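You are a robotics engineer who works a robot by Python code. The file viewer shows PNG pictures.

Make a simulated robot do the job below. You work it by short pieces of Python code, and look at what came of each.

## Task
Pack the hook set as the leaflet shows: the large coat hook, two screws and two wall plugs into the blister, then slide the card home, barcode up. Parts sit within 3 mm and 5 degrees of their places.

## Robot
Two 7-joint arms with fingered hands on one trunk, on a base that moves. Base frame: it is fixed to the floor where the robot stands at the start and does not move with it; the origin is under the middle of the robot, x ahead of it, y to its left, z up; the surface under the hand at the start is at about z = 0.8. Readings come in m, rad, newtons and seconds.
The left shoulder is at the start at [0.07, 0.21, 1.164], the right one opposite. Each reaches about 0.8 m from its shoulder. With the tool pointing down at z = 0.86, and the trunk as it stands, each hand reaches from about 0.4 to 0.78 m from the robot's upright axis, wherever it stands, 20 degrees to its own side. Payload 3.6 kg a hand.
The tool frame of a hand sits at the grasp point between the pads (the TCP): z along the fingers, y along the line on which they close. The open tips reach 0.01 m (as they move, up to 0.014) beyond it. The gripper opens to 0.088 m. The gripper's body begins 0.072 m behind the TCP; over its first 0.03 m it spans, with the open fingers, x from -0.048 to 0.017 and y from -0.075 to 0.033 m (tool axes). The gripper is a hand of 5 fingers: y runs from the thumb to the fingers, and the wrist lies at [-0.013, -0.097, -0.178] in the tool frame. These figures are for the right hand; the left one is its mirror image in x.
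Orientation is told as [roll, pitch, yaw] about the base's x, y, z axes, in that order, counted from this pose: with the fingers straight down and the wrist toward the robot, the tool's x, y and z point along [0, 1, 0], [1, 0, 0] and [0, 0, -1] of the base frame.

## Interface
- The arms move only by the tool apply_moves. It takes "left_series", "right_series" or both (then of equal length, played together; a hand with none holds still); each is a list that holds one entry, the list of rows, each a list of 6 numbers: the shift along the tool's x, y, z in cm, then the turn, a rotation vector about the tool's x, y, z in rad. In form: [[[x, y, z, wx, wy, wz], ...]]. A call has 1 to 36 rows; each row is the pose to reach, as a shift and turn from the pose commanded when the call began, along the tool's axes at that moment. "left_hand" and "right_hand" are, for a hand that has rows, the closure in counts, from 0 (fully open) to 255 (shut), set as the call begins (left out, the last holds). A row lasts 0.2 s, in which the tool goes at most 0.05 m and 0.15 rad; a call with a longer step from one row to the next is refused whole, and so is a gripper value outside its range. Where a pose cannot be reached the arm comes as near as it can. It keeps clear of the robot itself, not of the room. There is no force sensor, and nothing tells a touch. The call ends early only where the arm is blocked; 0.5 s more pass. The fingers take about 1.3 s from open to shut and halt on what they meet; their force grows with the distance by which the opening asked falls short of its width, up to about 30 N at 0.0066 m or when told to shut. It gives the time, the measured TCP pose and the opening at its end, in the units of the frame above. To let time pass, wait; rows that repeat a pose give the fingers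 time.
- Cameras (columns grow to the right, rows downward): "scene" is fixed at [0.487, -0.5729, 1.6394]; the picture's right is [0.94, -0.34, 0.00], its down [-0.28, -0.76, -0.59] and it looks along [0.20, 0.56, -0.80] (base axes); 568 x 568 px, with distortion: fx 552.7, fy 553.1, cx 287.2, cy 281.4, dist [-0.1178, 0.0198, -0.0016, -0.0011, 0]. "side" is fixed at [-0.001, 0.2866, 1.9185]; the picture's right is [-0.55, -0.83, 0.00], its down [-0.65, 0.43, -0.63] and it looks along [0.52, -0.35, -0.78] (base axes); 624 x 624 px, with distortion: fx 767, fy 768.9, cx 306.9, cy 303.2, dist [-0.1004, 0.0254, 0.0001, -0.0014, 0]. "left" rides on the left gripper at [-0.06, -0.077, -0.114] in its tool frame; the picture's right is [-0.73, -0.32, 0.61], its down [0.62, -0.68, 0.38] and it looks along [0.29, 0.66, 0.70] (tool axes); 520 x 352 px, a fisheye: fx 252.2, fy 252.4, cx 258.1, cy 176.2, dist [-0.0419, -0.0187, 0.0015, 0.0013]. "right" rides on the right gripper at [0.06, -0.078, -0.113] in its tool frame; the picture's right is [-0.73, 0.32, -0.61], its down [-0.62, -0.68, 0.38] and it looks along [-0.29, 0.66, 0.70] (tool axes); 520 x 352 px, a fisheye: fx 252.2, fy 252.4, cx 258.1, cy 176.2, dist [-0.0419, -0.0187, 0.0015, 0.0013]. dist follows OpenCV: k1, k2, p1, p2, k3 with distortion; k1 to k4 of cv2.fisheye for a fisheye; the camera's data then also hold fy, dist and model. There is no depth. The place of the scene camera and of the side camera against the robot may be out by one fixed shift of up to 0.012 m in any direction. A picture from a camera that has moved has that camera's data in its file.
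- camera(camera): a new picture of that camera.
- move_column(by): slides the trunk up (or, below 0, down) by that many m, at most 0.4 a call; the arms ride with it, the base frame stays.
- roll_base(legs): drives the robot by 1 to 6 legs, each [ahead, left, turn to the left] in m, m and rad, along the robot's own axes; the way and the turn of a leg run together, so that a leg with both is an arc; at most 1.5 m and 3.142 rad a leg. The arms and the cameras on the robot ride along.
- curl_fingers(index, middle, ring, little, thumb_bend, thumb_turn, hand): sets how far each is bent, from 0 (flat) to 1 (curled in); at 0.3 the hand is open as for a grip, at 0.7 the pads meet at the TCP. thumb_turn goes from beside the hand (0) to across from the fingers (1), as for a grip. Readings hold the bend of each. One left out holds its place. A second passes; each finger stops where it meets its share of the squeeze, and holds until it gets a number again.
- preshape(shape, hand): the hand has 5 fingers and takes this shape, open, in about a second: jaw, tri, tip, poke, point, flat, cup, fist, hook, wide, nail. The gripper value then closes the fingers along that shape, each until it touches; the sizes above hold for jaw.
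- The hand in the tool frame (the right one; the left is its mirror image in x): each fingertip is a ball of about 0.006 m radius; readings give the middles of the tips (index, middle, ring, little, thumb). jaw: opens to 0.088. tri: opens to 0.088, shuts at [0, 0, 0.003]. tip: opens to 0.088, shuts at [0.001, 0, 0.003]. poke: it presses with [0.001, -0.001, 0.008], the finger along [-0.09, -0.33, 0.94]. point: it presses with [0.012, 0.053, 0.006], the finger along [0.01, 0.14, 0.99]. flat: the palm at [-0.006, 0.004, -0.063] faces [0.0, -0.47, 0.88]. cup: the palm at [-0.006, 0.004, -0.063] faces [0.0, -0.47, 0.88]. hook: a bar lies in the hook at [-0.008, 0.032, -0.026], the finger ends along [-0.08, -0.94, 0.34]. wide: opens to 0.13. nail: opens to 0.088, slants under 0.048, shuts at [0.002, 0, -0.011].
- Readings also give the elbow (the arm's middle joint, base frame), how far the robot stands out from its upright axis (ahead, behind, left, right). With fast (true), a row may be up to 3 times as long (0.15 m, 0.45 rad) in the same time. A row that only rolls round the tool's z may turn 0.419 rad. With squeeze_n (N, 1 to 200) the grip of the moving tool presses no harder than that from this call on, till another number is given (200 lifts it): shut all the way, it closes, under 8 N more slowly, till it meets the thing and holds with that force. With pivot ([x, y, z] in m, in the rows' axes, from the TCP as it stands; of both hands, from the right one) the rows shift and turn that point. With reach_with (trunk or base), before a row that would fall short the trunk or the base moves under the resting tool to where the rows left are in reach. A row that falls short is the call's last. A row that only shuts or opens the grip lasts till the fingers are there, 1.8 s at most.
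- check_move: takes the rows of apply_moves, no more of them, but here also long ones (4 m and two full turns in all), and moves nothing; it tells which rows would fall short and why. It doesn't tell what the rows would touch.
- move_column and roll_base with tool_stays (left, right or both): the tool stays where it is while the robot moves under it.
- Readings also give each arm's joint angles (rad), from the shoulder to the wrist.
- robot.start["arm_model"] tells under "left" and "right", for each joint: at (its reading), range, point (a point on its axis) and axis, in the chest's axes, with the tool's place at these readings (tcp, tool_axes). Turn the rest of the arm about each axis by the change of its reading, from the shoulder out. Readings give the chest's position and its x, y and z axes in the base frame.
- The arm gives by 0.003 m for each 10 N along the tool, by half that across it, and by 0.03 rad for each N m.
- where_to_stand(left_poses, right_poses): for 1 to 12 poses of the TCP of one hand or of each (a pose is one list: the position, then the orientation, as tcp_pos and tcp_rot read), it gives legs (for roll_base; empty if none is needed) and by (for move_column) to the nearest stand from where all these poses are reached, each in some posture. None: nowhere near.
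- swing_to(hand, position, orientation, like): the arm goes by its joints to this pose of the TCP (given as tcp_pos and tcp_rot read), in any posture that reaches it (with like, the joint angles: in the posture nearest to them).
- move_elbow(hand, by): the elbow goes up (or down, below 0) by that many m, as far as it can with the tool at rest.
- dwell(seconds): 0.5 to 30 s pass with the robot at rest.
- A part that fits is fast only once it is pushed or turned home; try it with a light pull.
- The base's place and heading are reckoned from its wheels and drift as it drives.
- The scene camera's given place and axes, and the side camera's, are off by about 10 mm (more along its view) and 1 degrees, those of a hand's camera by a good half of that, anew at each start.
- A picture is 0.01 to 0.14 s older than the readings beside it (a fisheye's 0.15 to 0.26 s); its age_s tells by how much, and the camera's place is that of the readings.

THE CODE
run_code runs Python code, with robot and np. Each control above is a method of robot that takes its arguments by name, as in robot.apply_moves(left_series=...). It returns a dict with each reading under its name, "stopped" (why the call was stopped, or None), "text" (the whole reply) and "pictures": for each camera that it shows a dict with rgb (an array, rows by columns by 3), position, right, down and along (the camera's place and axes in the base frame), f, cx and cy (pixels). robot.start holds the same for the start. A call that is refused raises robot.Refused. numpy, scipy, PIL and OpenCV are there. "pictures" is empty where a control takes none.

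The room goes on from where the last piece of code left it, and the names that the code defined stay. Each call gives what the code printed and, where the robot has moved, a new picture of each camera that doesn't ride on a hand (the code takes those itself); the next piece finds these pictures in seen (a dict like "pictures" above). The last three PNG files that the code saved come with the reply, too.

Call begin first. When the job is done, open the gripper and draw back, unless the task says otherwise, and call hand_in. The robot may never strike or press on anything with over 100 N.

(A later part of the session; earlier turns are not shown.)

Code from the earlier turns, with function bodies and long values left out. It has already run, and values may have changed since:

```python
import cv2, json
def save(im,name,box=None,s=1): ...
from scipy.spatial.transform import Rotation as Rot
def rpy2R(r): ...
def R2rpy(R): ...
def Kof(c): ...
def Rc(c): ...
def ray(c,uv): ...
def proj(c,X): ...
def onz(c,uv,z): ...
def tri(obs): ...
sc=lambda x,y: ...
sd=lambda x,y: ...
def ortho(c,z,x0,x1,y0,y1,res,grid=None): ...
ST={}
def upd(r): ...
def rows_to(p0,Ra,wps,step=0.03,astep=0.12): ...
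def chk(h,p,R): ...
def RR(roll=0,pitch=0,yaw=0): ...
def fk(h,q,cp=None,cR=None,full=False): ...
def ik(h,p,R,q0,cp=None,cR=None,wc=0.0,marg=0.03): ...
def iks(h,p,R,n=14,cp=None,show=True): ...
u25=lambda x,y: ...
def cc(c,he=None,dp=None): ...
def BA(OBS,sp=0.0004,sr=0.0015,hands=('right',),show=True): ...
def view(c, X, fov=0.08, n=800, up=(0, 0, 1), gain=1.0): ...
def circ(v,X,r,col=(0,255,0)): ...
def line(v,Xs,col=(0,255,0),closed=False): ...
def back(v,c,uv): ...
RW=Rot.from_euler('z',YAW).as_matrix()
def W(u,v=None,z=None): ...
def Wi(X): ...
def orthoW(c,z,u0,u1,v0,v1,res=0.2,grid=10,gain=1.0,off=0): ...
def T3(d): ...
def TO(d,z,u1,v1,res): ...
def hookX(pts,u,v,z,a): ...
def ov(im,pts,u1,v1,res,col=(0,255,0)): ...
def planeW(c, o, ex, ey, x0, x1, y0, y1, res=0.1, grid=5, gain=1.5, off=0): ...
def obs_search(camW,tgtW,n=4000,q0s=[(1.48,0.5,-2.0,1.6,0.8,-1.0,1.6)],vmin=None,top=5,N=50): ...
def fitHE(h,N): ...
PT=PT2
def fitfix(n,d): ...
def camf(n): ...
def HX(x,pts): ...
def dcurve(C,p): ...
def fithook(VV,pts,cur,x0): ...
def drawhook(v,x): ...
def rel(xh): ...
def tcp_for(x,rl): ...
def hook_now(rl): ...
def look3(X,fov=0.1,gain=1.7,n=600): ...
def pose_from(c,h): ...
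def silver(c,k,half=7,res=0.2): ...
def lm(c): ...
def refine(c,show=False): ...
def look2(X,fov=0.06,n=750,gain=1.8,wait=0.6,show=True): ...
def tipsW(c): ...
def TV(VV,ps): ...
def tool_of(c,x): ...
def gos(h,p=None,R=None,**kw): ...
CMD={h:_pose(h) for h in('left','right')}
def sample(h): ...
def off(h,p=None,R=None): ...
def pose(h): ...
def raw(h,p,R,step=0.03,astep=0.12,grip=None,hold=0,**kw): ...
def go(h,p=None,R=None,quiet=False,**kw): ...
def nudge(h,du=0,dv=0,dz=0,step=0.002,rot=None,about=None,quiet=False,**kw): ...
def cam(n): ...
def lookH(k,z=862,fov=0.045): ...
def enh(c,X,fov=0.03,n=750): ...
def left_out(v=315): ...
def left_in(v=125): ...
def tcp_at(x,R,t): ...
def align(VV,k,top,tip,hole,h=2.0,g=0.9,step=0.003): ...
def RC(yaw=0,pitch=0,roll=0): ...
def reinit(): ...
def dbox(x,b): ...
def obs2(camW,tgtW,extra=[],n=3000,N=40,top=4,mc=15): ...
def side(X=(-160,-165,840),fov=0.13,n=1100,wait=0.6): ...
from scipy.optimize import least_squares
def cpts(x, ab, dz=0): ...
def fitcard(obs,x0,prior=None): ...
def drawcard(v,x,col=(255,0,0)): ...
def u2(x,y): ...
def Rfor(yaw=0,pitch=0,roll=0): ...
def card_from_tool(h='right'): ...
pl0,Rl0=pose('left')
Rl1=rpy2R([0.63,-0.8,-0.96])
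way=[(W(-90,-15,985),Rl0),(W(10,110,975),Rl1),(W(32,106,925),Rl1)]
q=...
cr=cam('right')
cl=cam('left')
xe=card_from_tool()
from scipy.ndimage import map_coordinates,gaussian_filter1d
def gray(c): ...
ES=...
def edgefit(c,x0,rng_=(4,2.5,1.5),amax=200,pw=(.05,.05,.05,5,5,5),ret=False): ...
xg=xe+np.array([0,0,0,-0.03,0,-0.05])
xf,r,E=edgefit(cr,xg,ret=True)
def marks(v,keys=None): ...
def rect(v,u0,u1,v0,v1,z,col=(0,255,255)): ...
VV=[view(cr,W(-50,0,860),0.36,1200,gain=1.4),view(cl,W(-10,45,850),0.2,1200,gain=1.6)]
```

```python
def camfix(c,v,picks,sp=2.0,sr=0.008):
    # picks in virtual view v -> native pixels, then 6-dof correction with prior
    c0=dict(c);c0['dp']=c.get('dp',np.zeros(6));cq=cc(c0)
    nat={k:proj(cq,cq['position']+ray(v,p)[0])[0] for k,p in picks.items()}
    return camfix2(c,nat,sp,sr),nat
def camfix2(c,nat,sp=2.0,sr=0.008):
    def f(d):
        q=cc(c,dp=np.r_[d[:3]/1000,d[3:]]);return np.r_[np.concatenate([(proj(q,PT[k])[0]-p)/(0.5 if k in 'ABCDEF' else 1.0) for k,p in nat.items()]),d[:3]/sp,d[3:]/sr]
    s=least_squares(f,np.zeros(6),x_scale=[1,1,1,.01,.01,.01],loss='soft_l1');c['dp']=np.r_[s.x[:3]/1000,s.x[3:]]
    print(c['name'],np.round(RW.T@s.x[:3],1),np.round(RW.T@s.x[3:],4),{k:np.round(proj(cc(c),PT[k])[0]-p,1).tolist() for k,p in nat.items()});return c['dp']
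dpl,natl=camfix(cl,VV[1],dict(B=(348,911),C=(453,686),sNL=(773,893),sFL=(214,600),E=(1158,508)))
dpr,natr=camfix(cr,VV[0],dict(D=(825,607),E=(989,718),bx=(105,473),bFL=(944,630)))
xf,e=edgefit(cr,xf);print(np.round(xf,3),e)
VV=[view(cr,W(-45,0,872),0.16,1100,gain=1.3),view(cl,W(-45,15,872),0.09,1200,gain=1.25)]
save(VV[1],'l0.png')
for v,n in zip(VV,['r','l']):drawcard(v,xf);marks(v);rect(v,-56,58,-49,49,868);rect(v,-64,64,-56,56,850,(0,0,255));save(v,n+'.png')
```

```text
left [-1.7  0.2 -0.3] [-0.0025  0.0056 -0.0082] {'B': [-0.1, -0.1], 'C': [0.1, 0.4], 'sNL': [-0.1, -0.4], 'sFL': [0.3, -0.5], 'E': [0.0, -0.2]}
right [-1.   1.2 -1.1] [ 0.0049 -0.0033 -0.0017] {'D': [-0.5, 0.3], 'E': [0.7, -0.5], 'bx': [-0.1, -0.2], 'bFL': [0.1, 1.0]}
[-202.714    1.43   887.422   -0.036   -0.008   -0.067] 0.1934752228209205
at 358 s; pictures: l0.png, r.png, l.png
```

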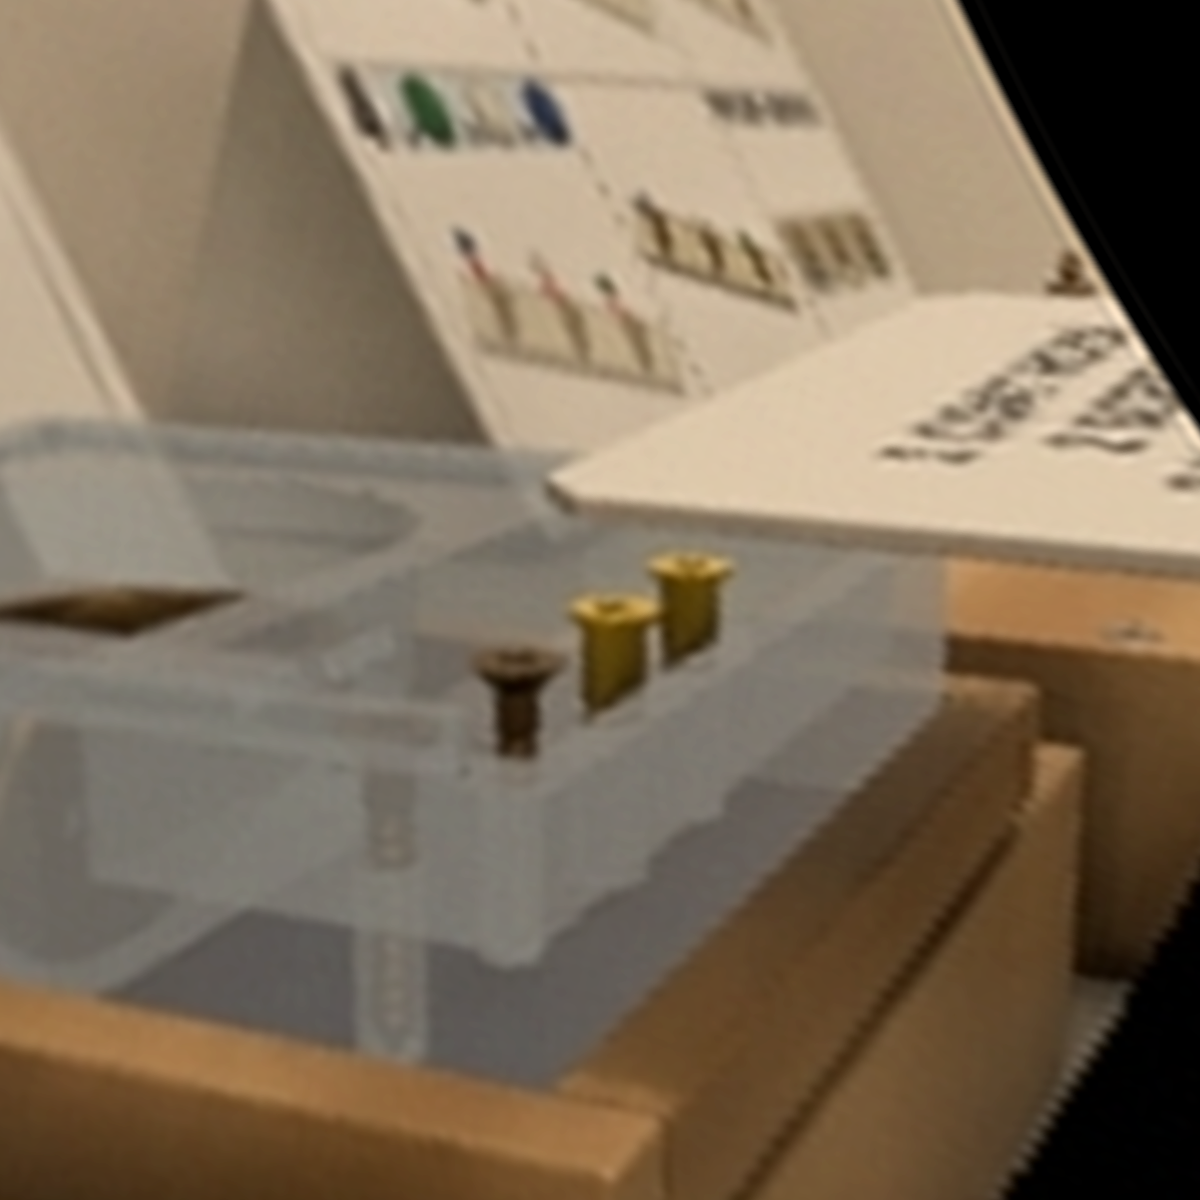

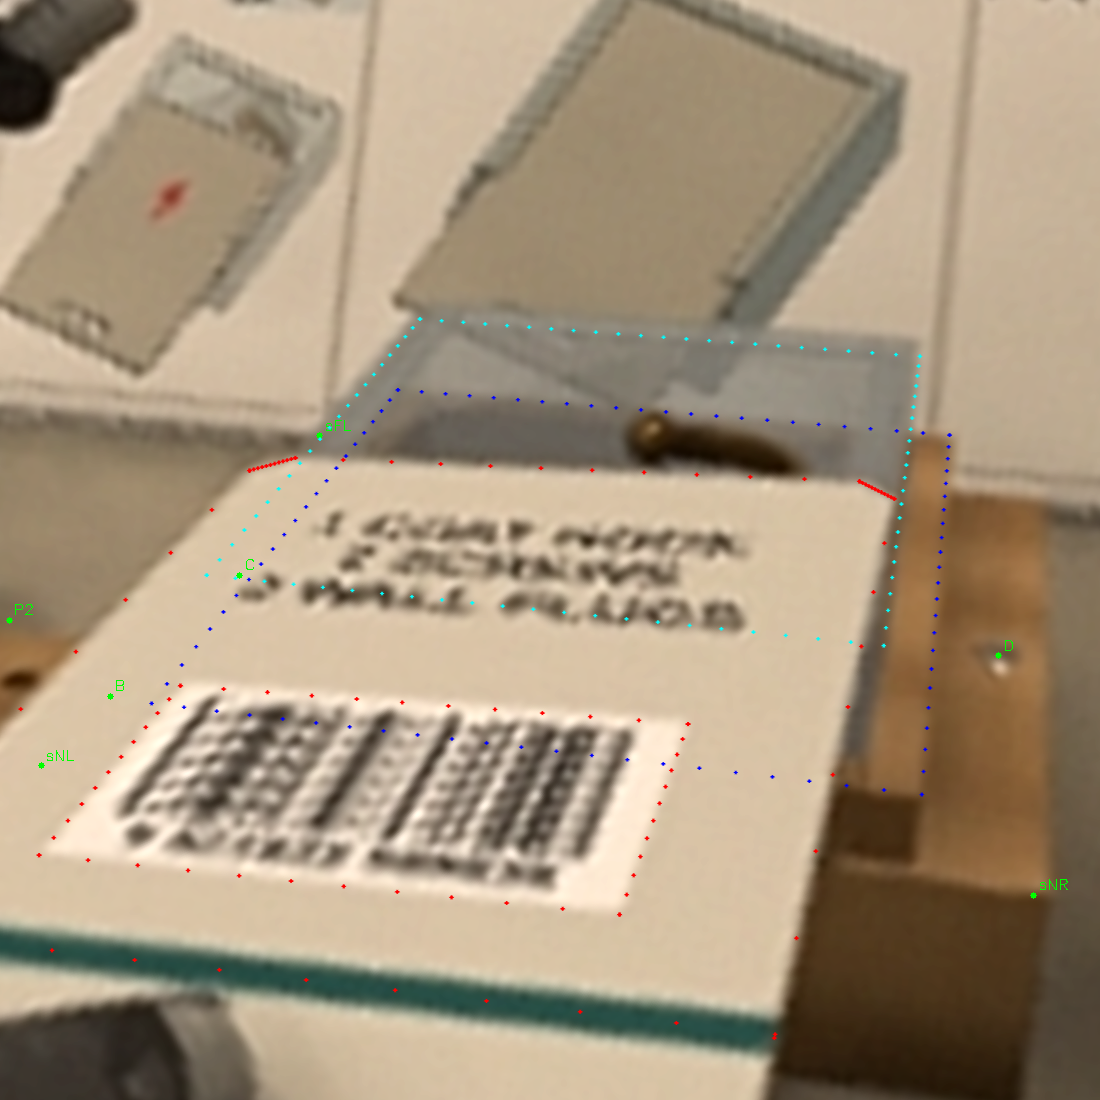

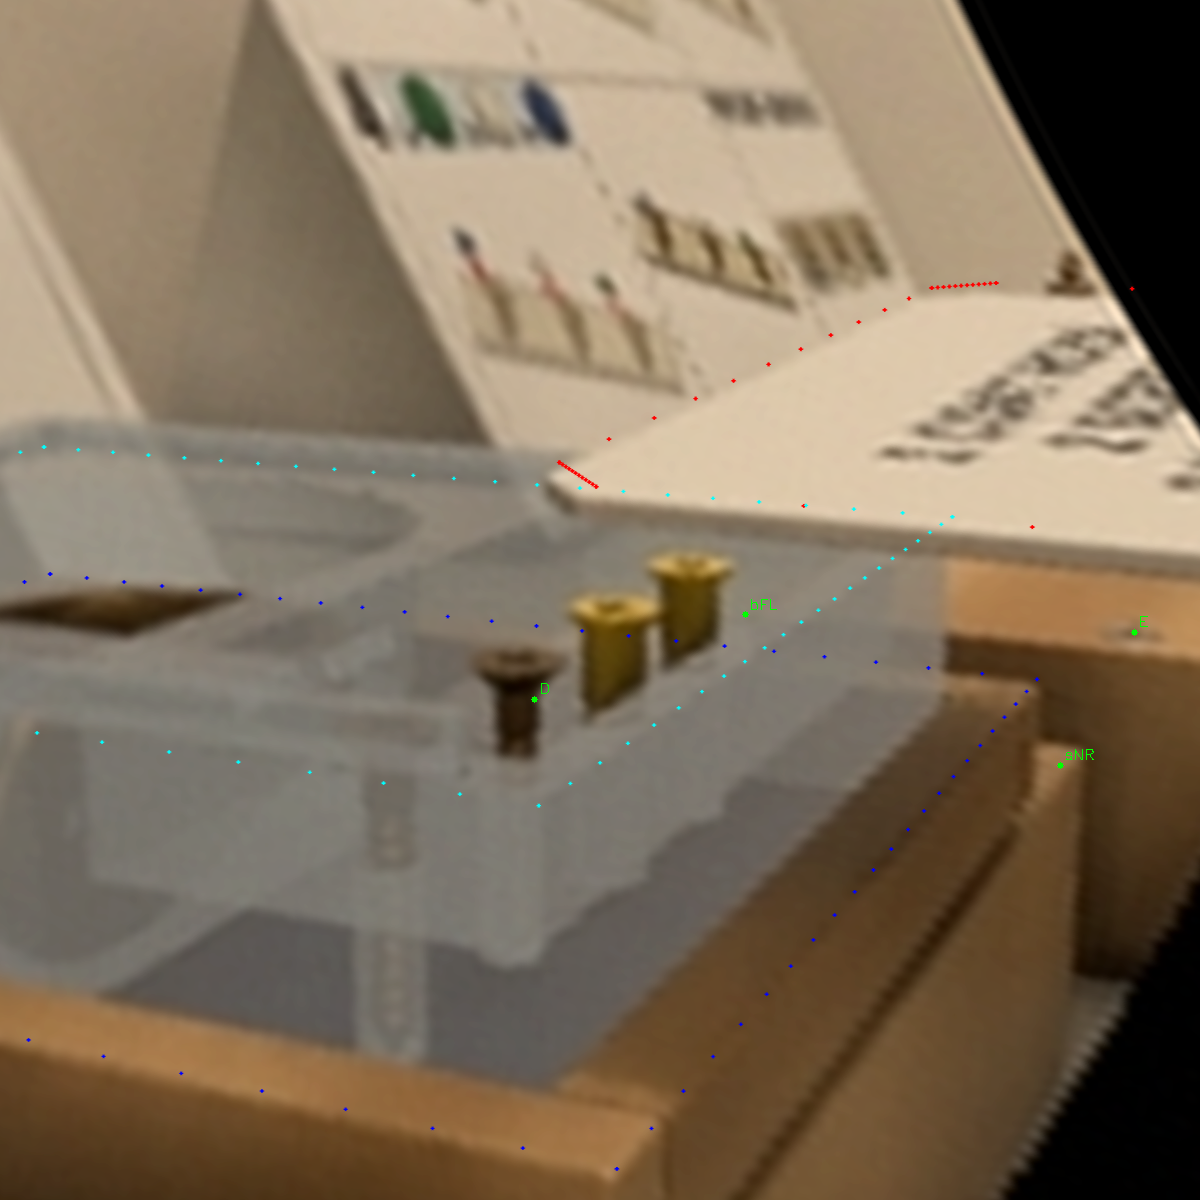

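```python
def Rx_(x):return Rot.from_euler('ZYX',x[3:6]).as_matrix()
def xfront(u,v,z,yaw=0,pitch=0,roll=0):
    x=np.array([0,0,0,yaw,pitch,roll],float);x[:3]=np.array([u,v,z])-Rx_(x)@[150,0,0];return x
def cardto(xc,xd,step=0.003,astep=0.02,**kw):
    global XP
    D=RW@Rx_(xd)@Rx_(xc).T@RW.T;p,R=CMD['right'];o=off('right')
    pn=W(xd[:3])+D@(p+o[:3]-W(xc[:3]))-o[:3]
    d=raw('right',pn,D@R,step=step,astep=astep,**kw);XP=xd.copy()
    print('tcp',np.round(Wi(pose('right')[0]),1),'reading-est',np.round(RW.T@(d-o)[:3]*1000,1),np.round(RW.T@(d-o)[3:],3),'gap',ST['right_finger_gap'])
def rep(x):
    P=cpts(x,[(150,0),(145,45),(145,-45),(0,0)]);print('front',np.round(P[0],1),'L',np.round(P[1],1),'R',np.round(P[2],1),'tab',np.round(P[3],1),'ypr',np.round(x[3:],3))
def lookcard(amax=200,wait=0.6,tl=(-48,20,870),fl=0.09,tr=(-45,0,872),fr=0.16,fit=True):
    global cr,cl,xf,VV
    if wait:upd(robot.dwell(seconds=wait))
    cr=cam('right');cl=cam('left');cr['dp']=dpr.copy();cl['dp']=dpl.copy()
    if fit:xf,e=edgefit(cr,XP,amax=amax);rep(xf);print('rms',round(e,2))
    VV=[view(cr,W(*tr),fr,1100,gain=1.3),view(cl,W(*tl),fl,1200,gain=1.3)]
    save(VV[1],'l0.png')
    for v,n in zip(VV,['r','l']):drawcard(v,xf);marks(v);rect(v,-56,58,-49,49,868);rect(v,-64,64,-56,56,850,(0,0,255));save(v,n+'.png')
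cardto(xf,xfront(-62,0,877,0,0.01,0))
lookcard()
```

```text
tcp [-192.1   -0.2  879.6] reading-est [ 0.2 -0.6  0.4] [ 0.004  0.004 -0.002] gap 0.0026
front [-61.8  -0.4 876.7] L [-66.7  44.6 877. ] R [-66.8 -45.4 876.6] tab [-211.8   -0.3  878.5] ypr [-0.001  0.012  0.005]
rms 0.17
at 360 s; pictures: scene, side, l0.png, r.png, l.png
```

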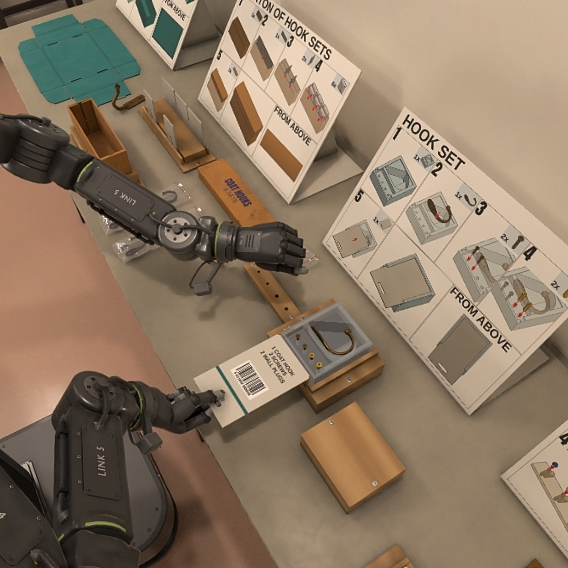

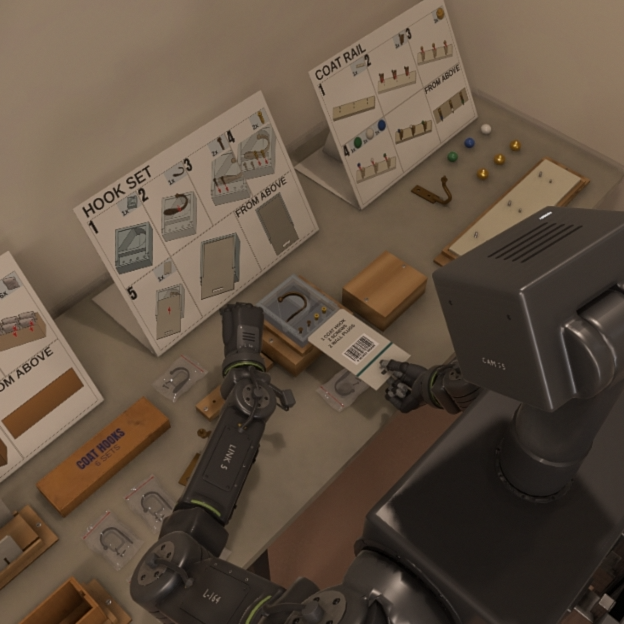

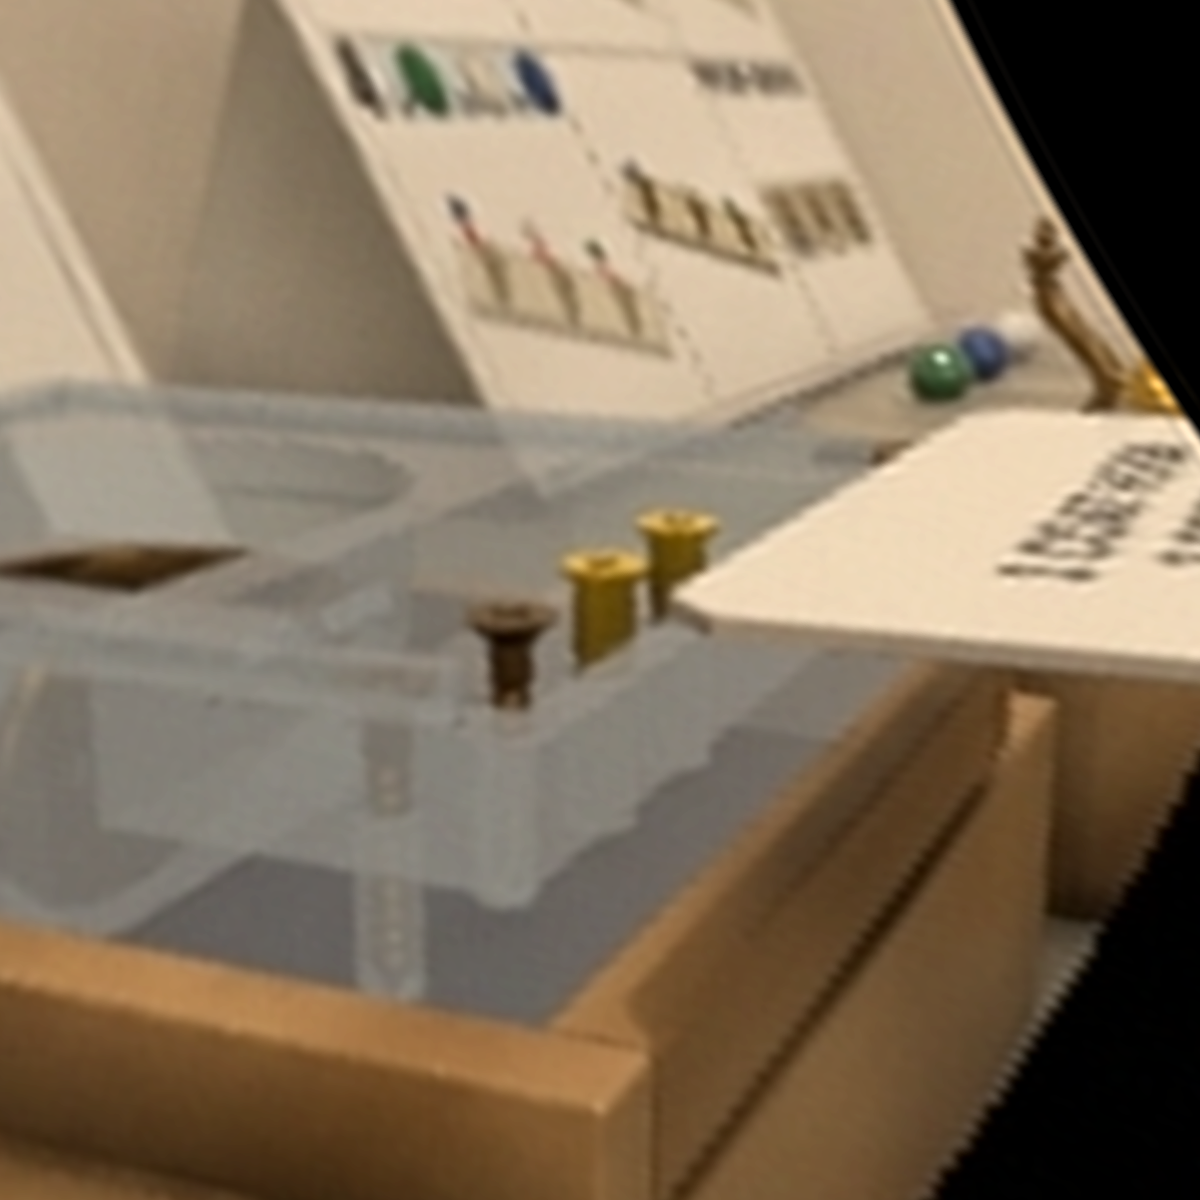

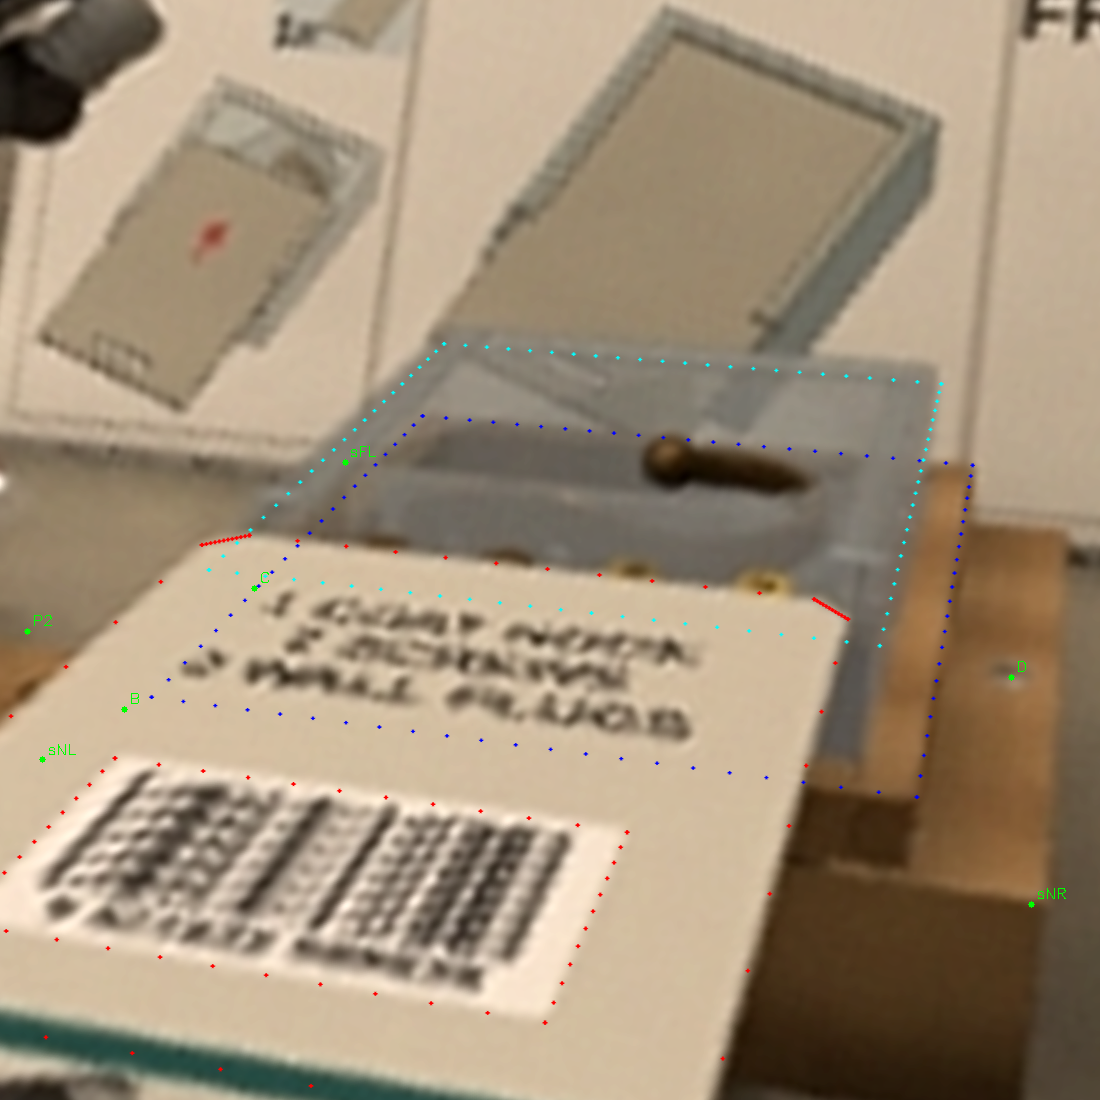

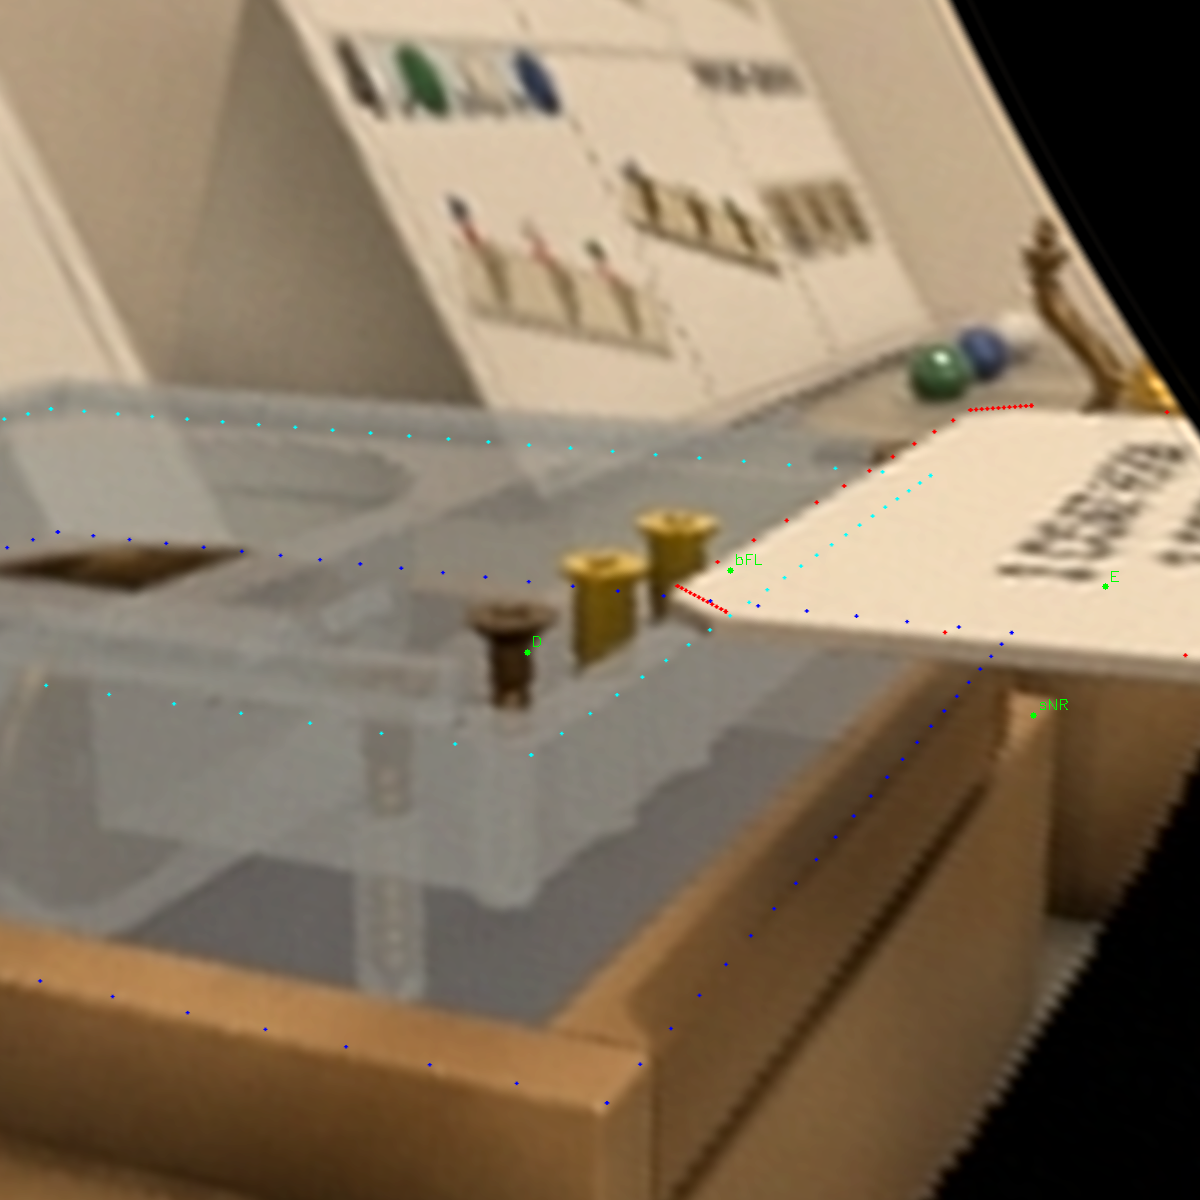

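```python
def avg(n,k=6):
    cs=[cam(n) for i in range(k)];c=dict(cs[-1]);c['rgb']=np.mean([np.asarray(a['rgb']).astype(float) for a in cs],0);c['dp']=(dpl if n=='left' else dpr).copy();return c
def enh(c,X,fov,n,lo,hi):
    c=dict(c);c['rgb']=np.clip((np.asarray(c['rgb']).astype(float)-lo)/(hi-lo)*255,0,255);return view(c,W(*X),fov,n)
ca=avg('left');v=enh(ca,(-45,44,870),0.045,1200,60,135)
save(v,'l0.png')
for z in (866,868,870,872,874,876):
    for u in range(-56,-20,4):
        q=proj(v,W(u,49,z))[0];cv2.circle(v['rgb'],(int(q[0]),int(q[1])),2,(255,0,0),-1)
    q=proj(v,W(-56,49,z))[0];cv2.putText(v['rgb'],str(z),(int(q[0])+8,int(q[1])+4),0,0.5,(255,0,0),1)
save(v,'l.png')
cb=avg('right');v=enh(cb,(-40,-35,870),0.07,1000,50,140);save(v,'r.png')
```

```text
at 360 s; pictures: l0.png, l.png, r.png
```

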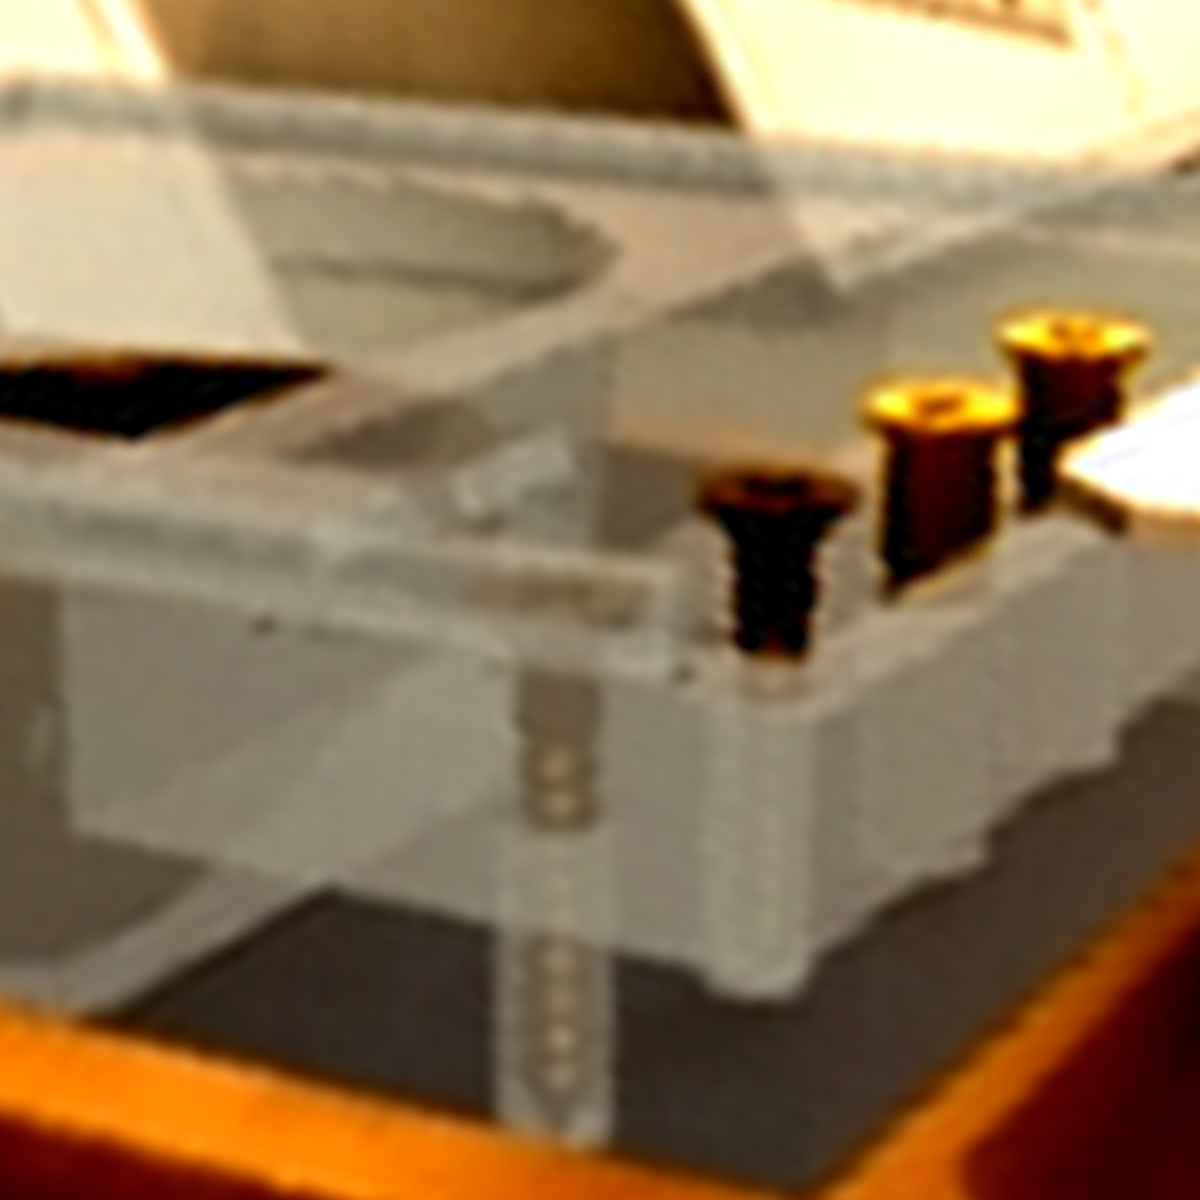

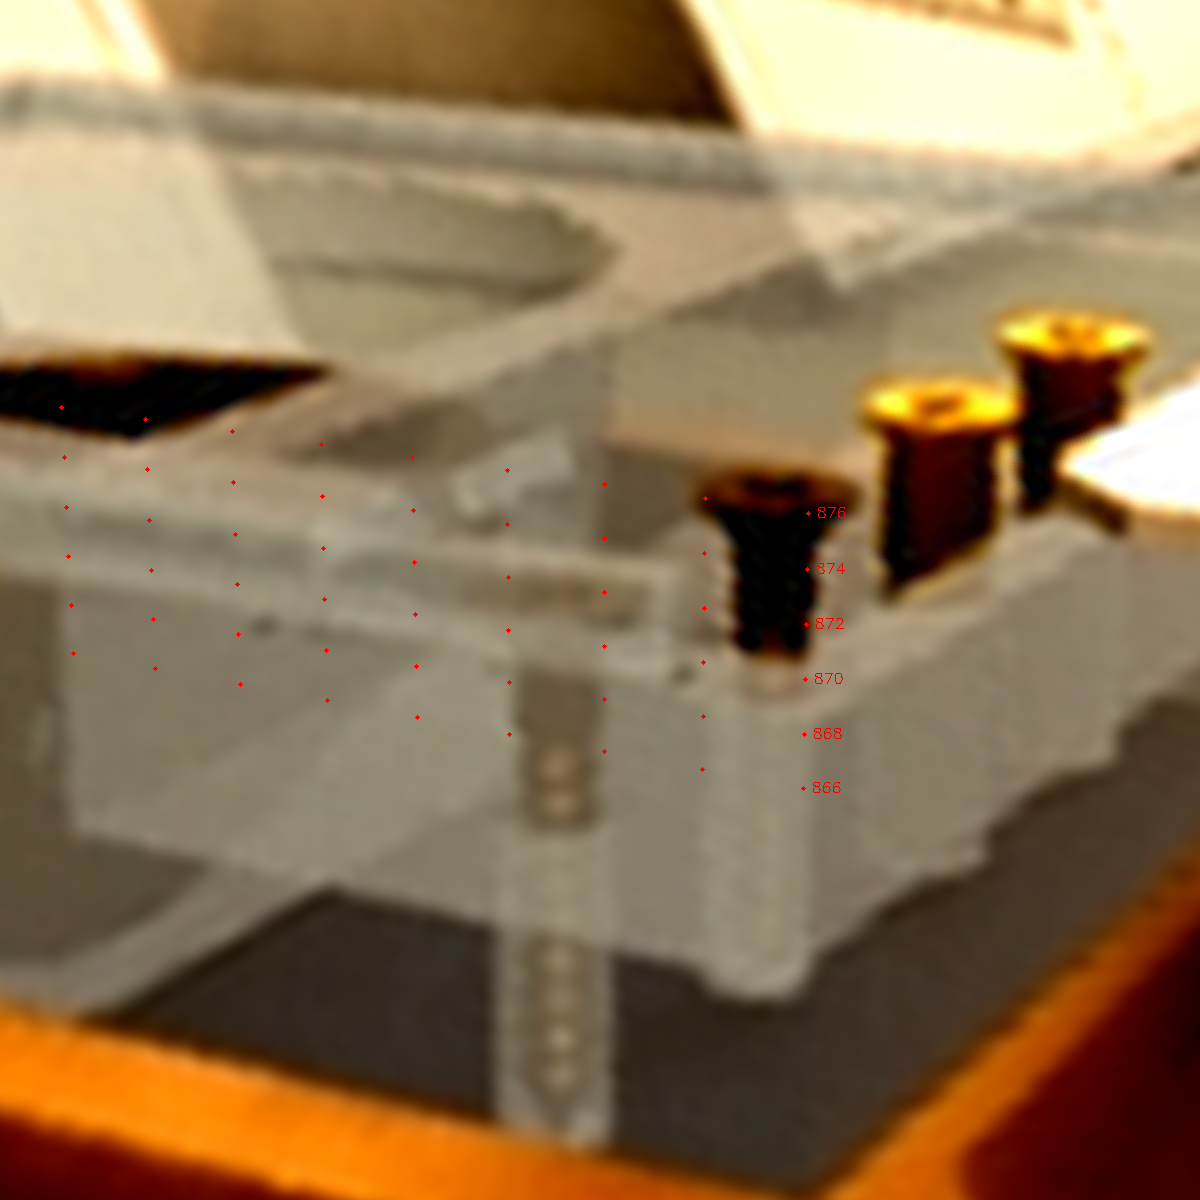

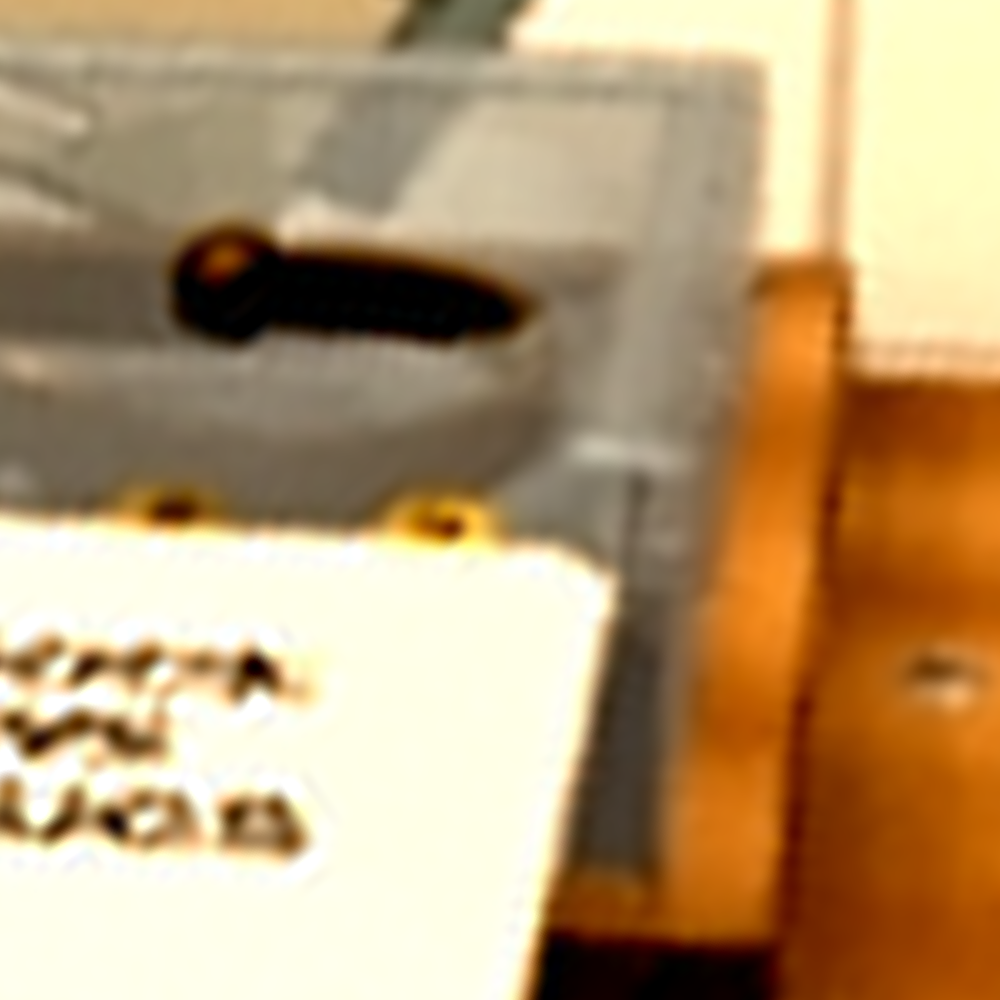

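```python
cardto(xf,xfront(-50,0.3,872.5,0,0.01,0),step=0.002)
lookcard(tl=(-45,30,870),fl=0.07)
```

```text
tcp [-180.2    0.3  875.2] reading-est [ 0.5 -0.4  0.2] [-0.004  0.004  0.   ] gap 0.002
front [-49.7   0.5 871.8] L [-54.7  45.5 871.6] R [-54.6 -44.5 872.2] tab [-199.6    0.3  874.2] ypr [ 0.001  0.016 -0.006]
rms 0.16
at 362 s; pictures: scene, side, l0.png, r.png, l.png
```

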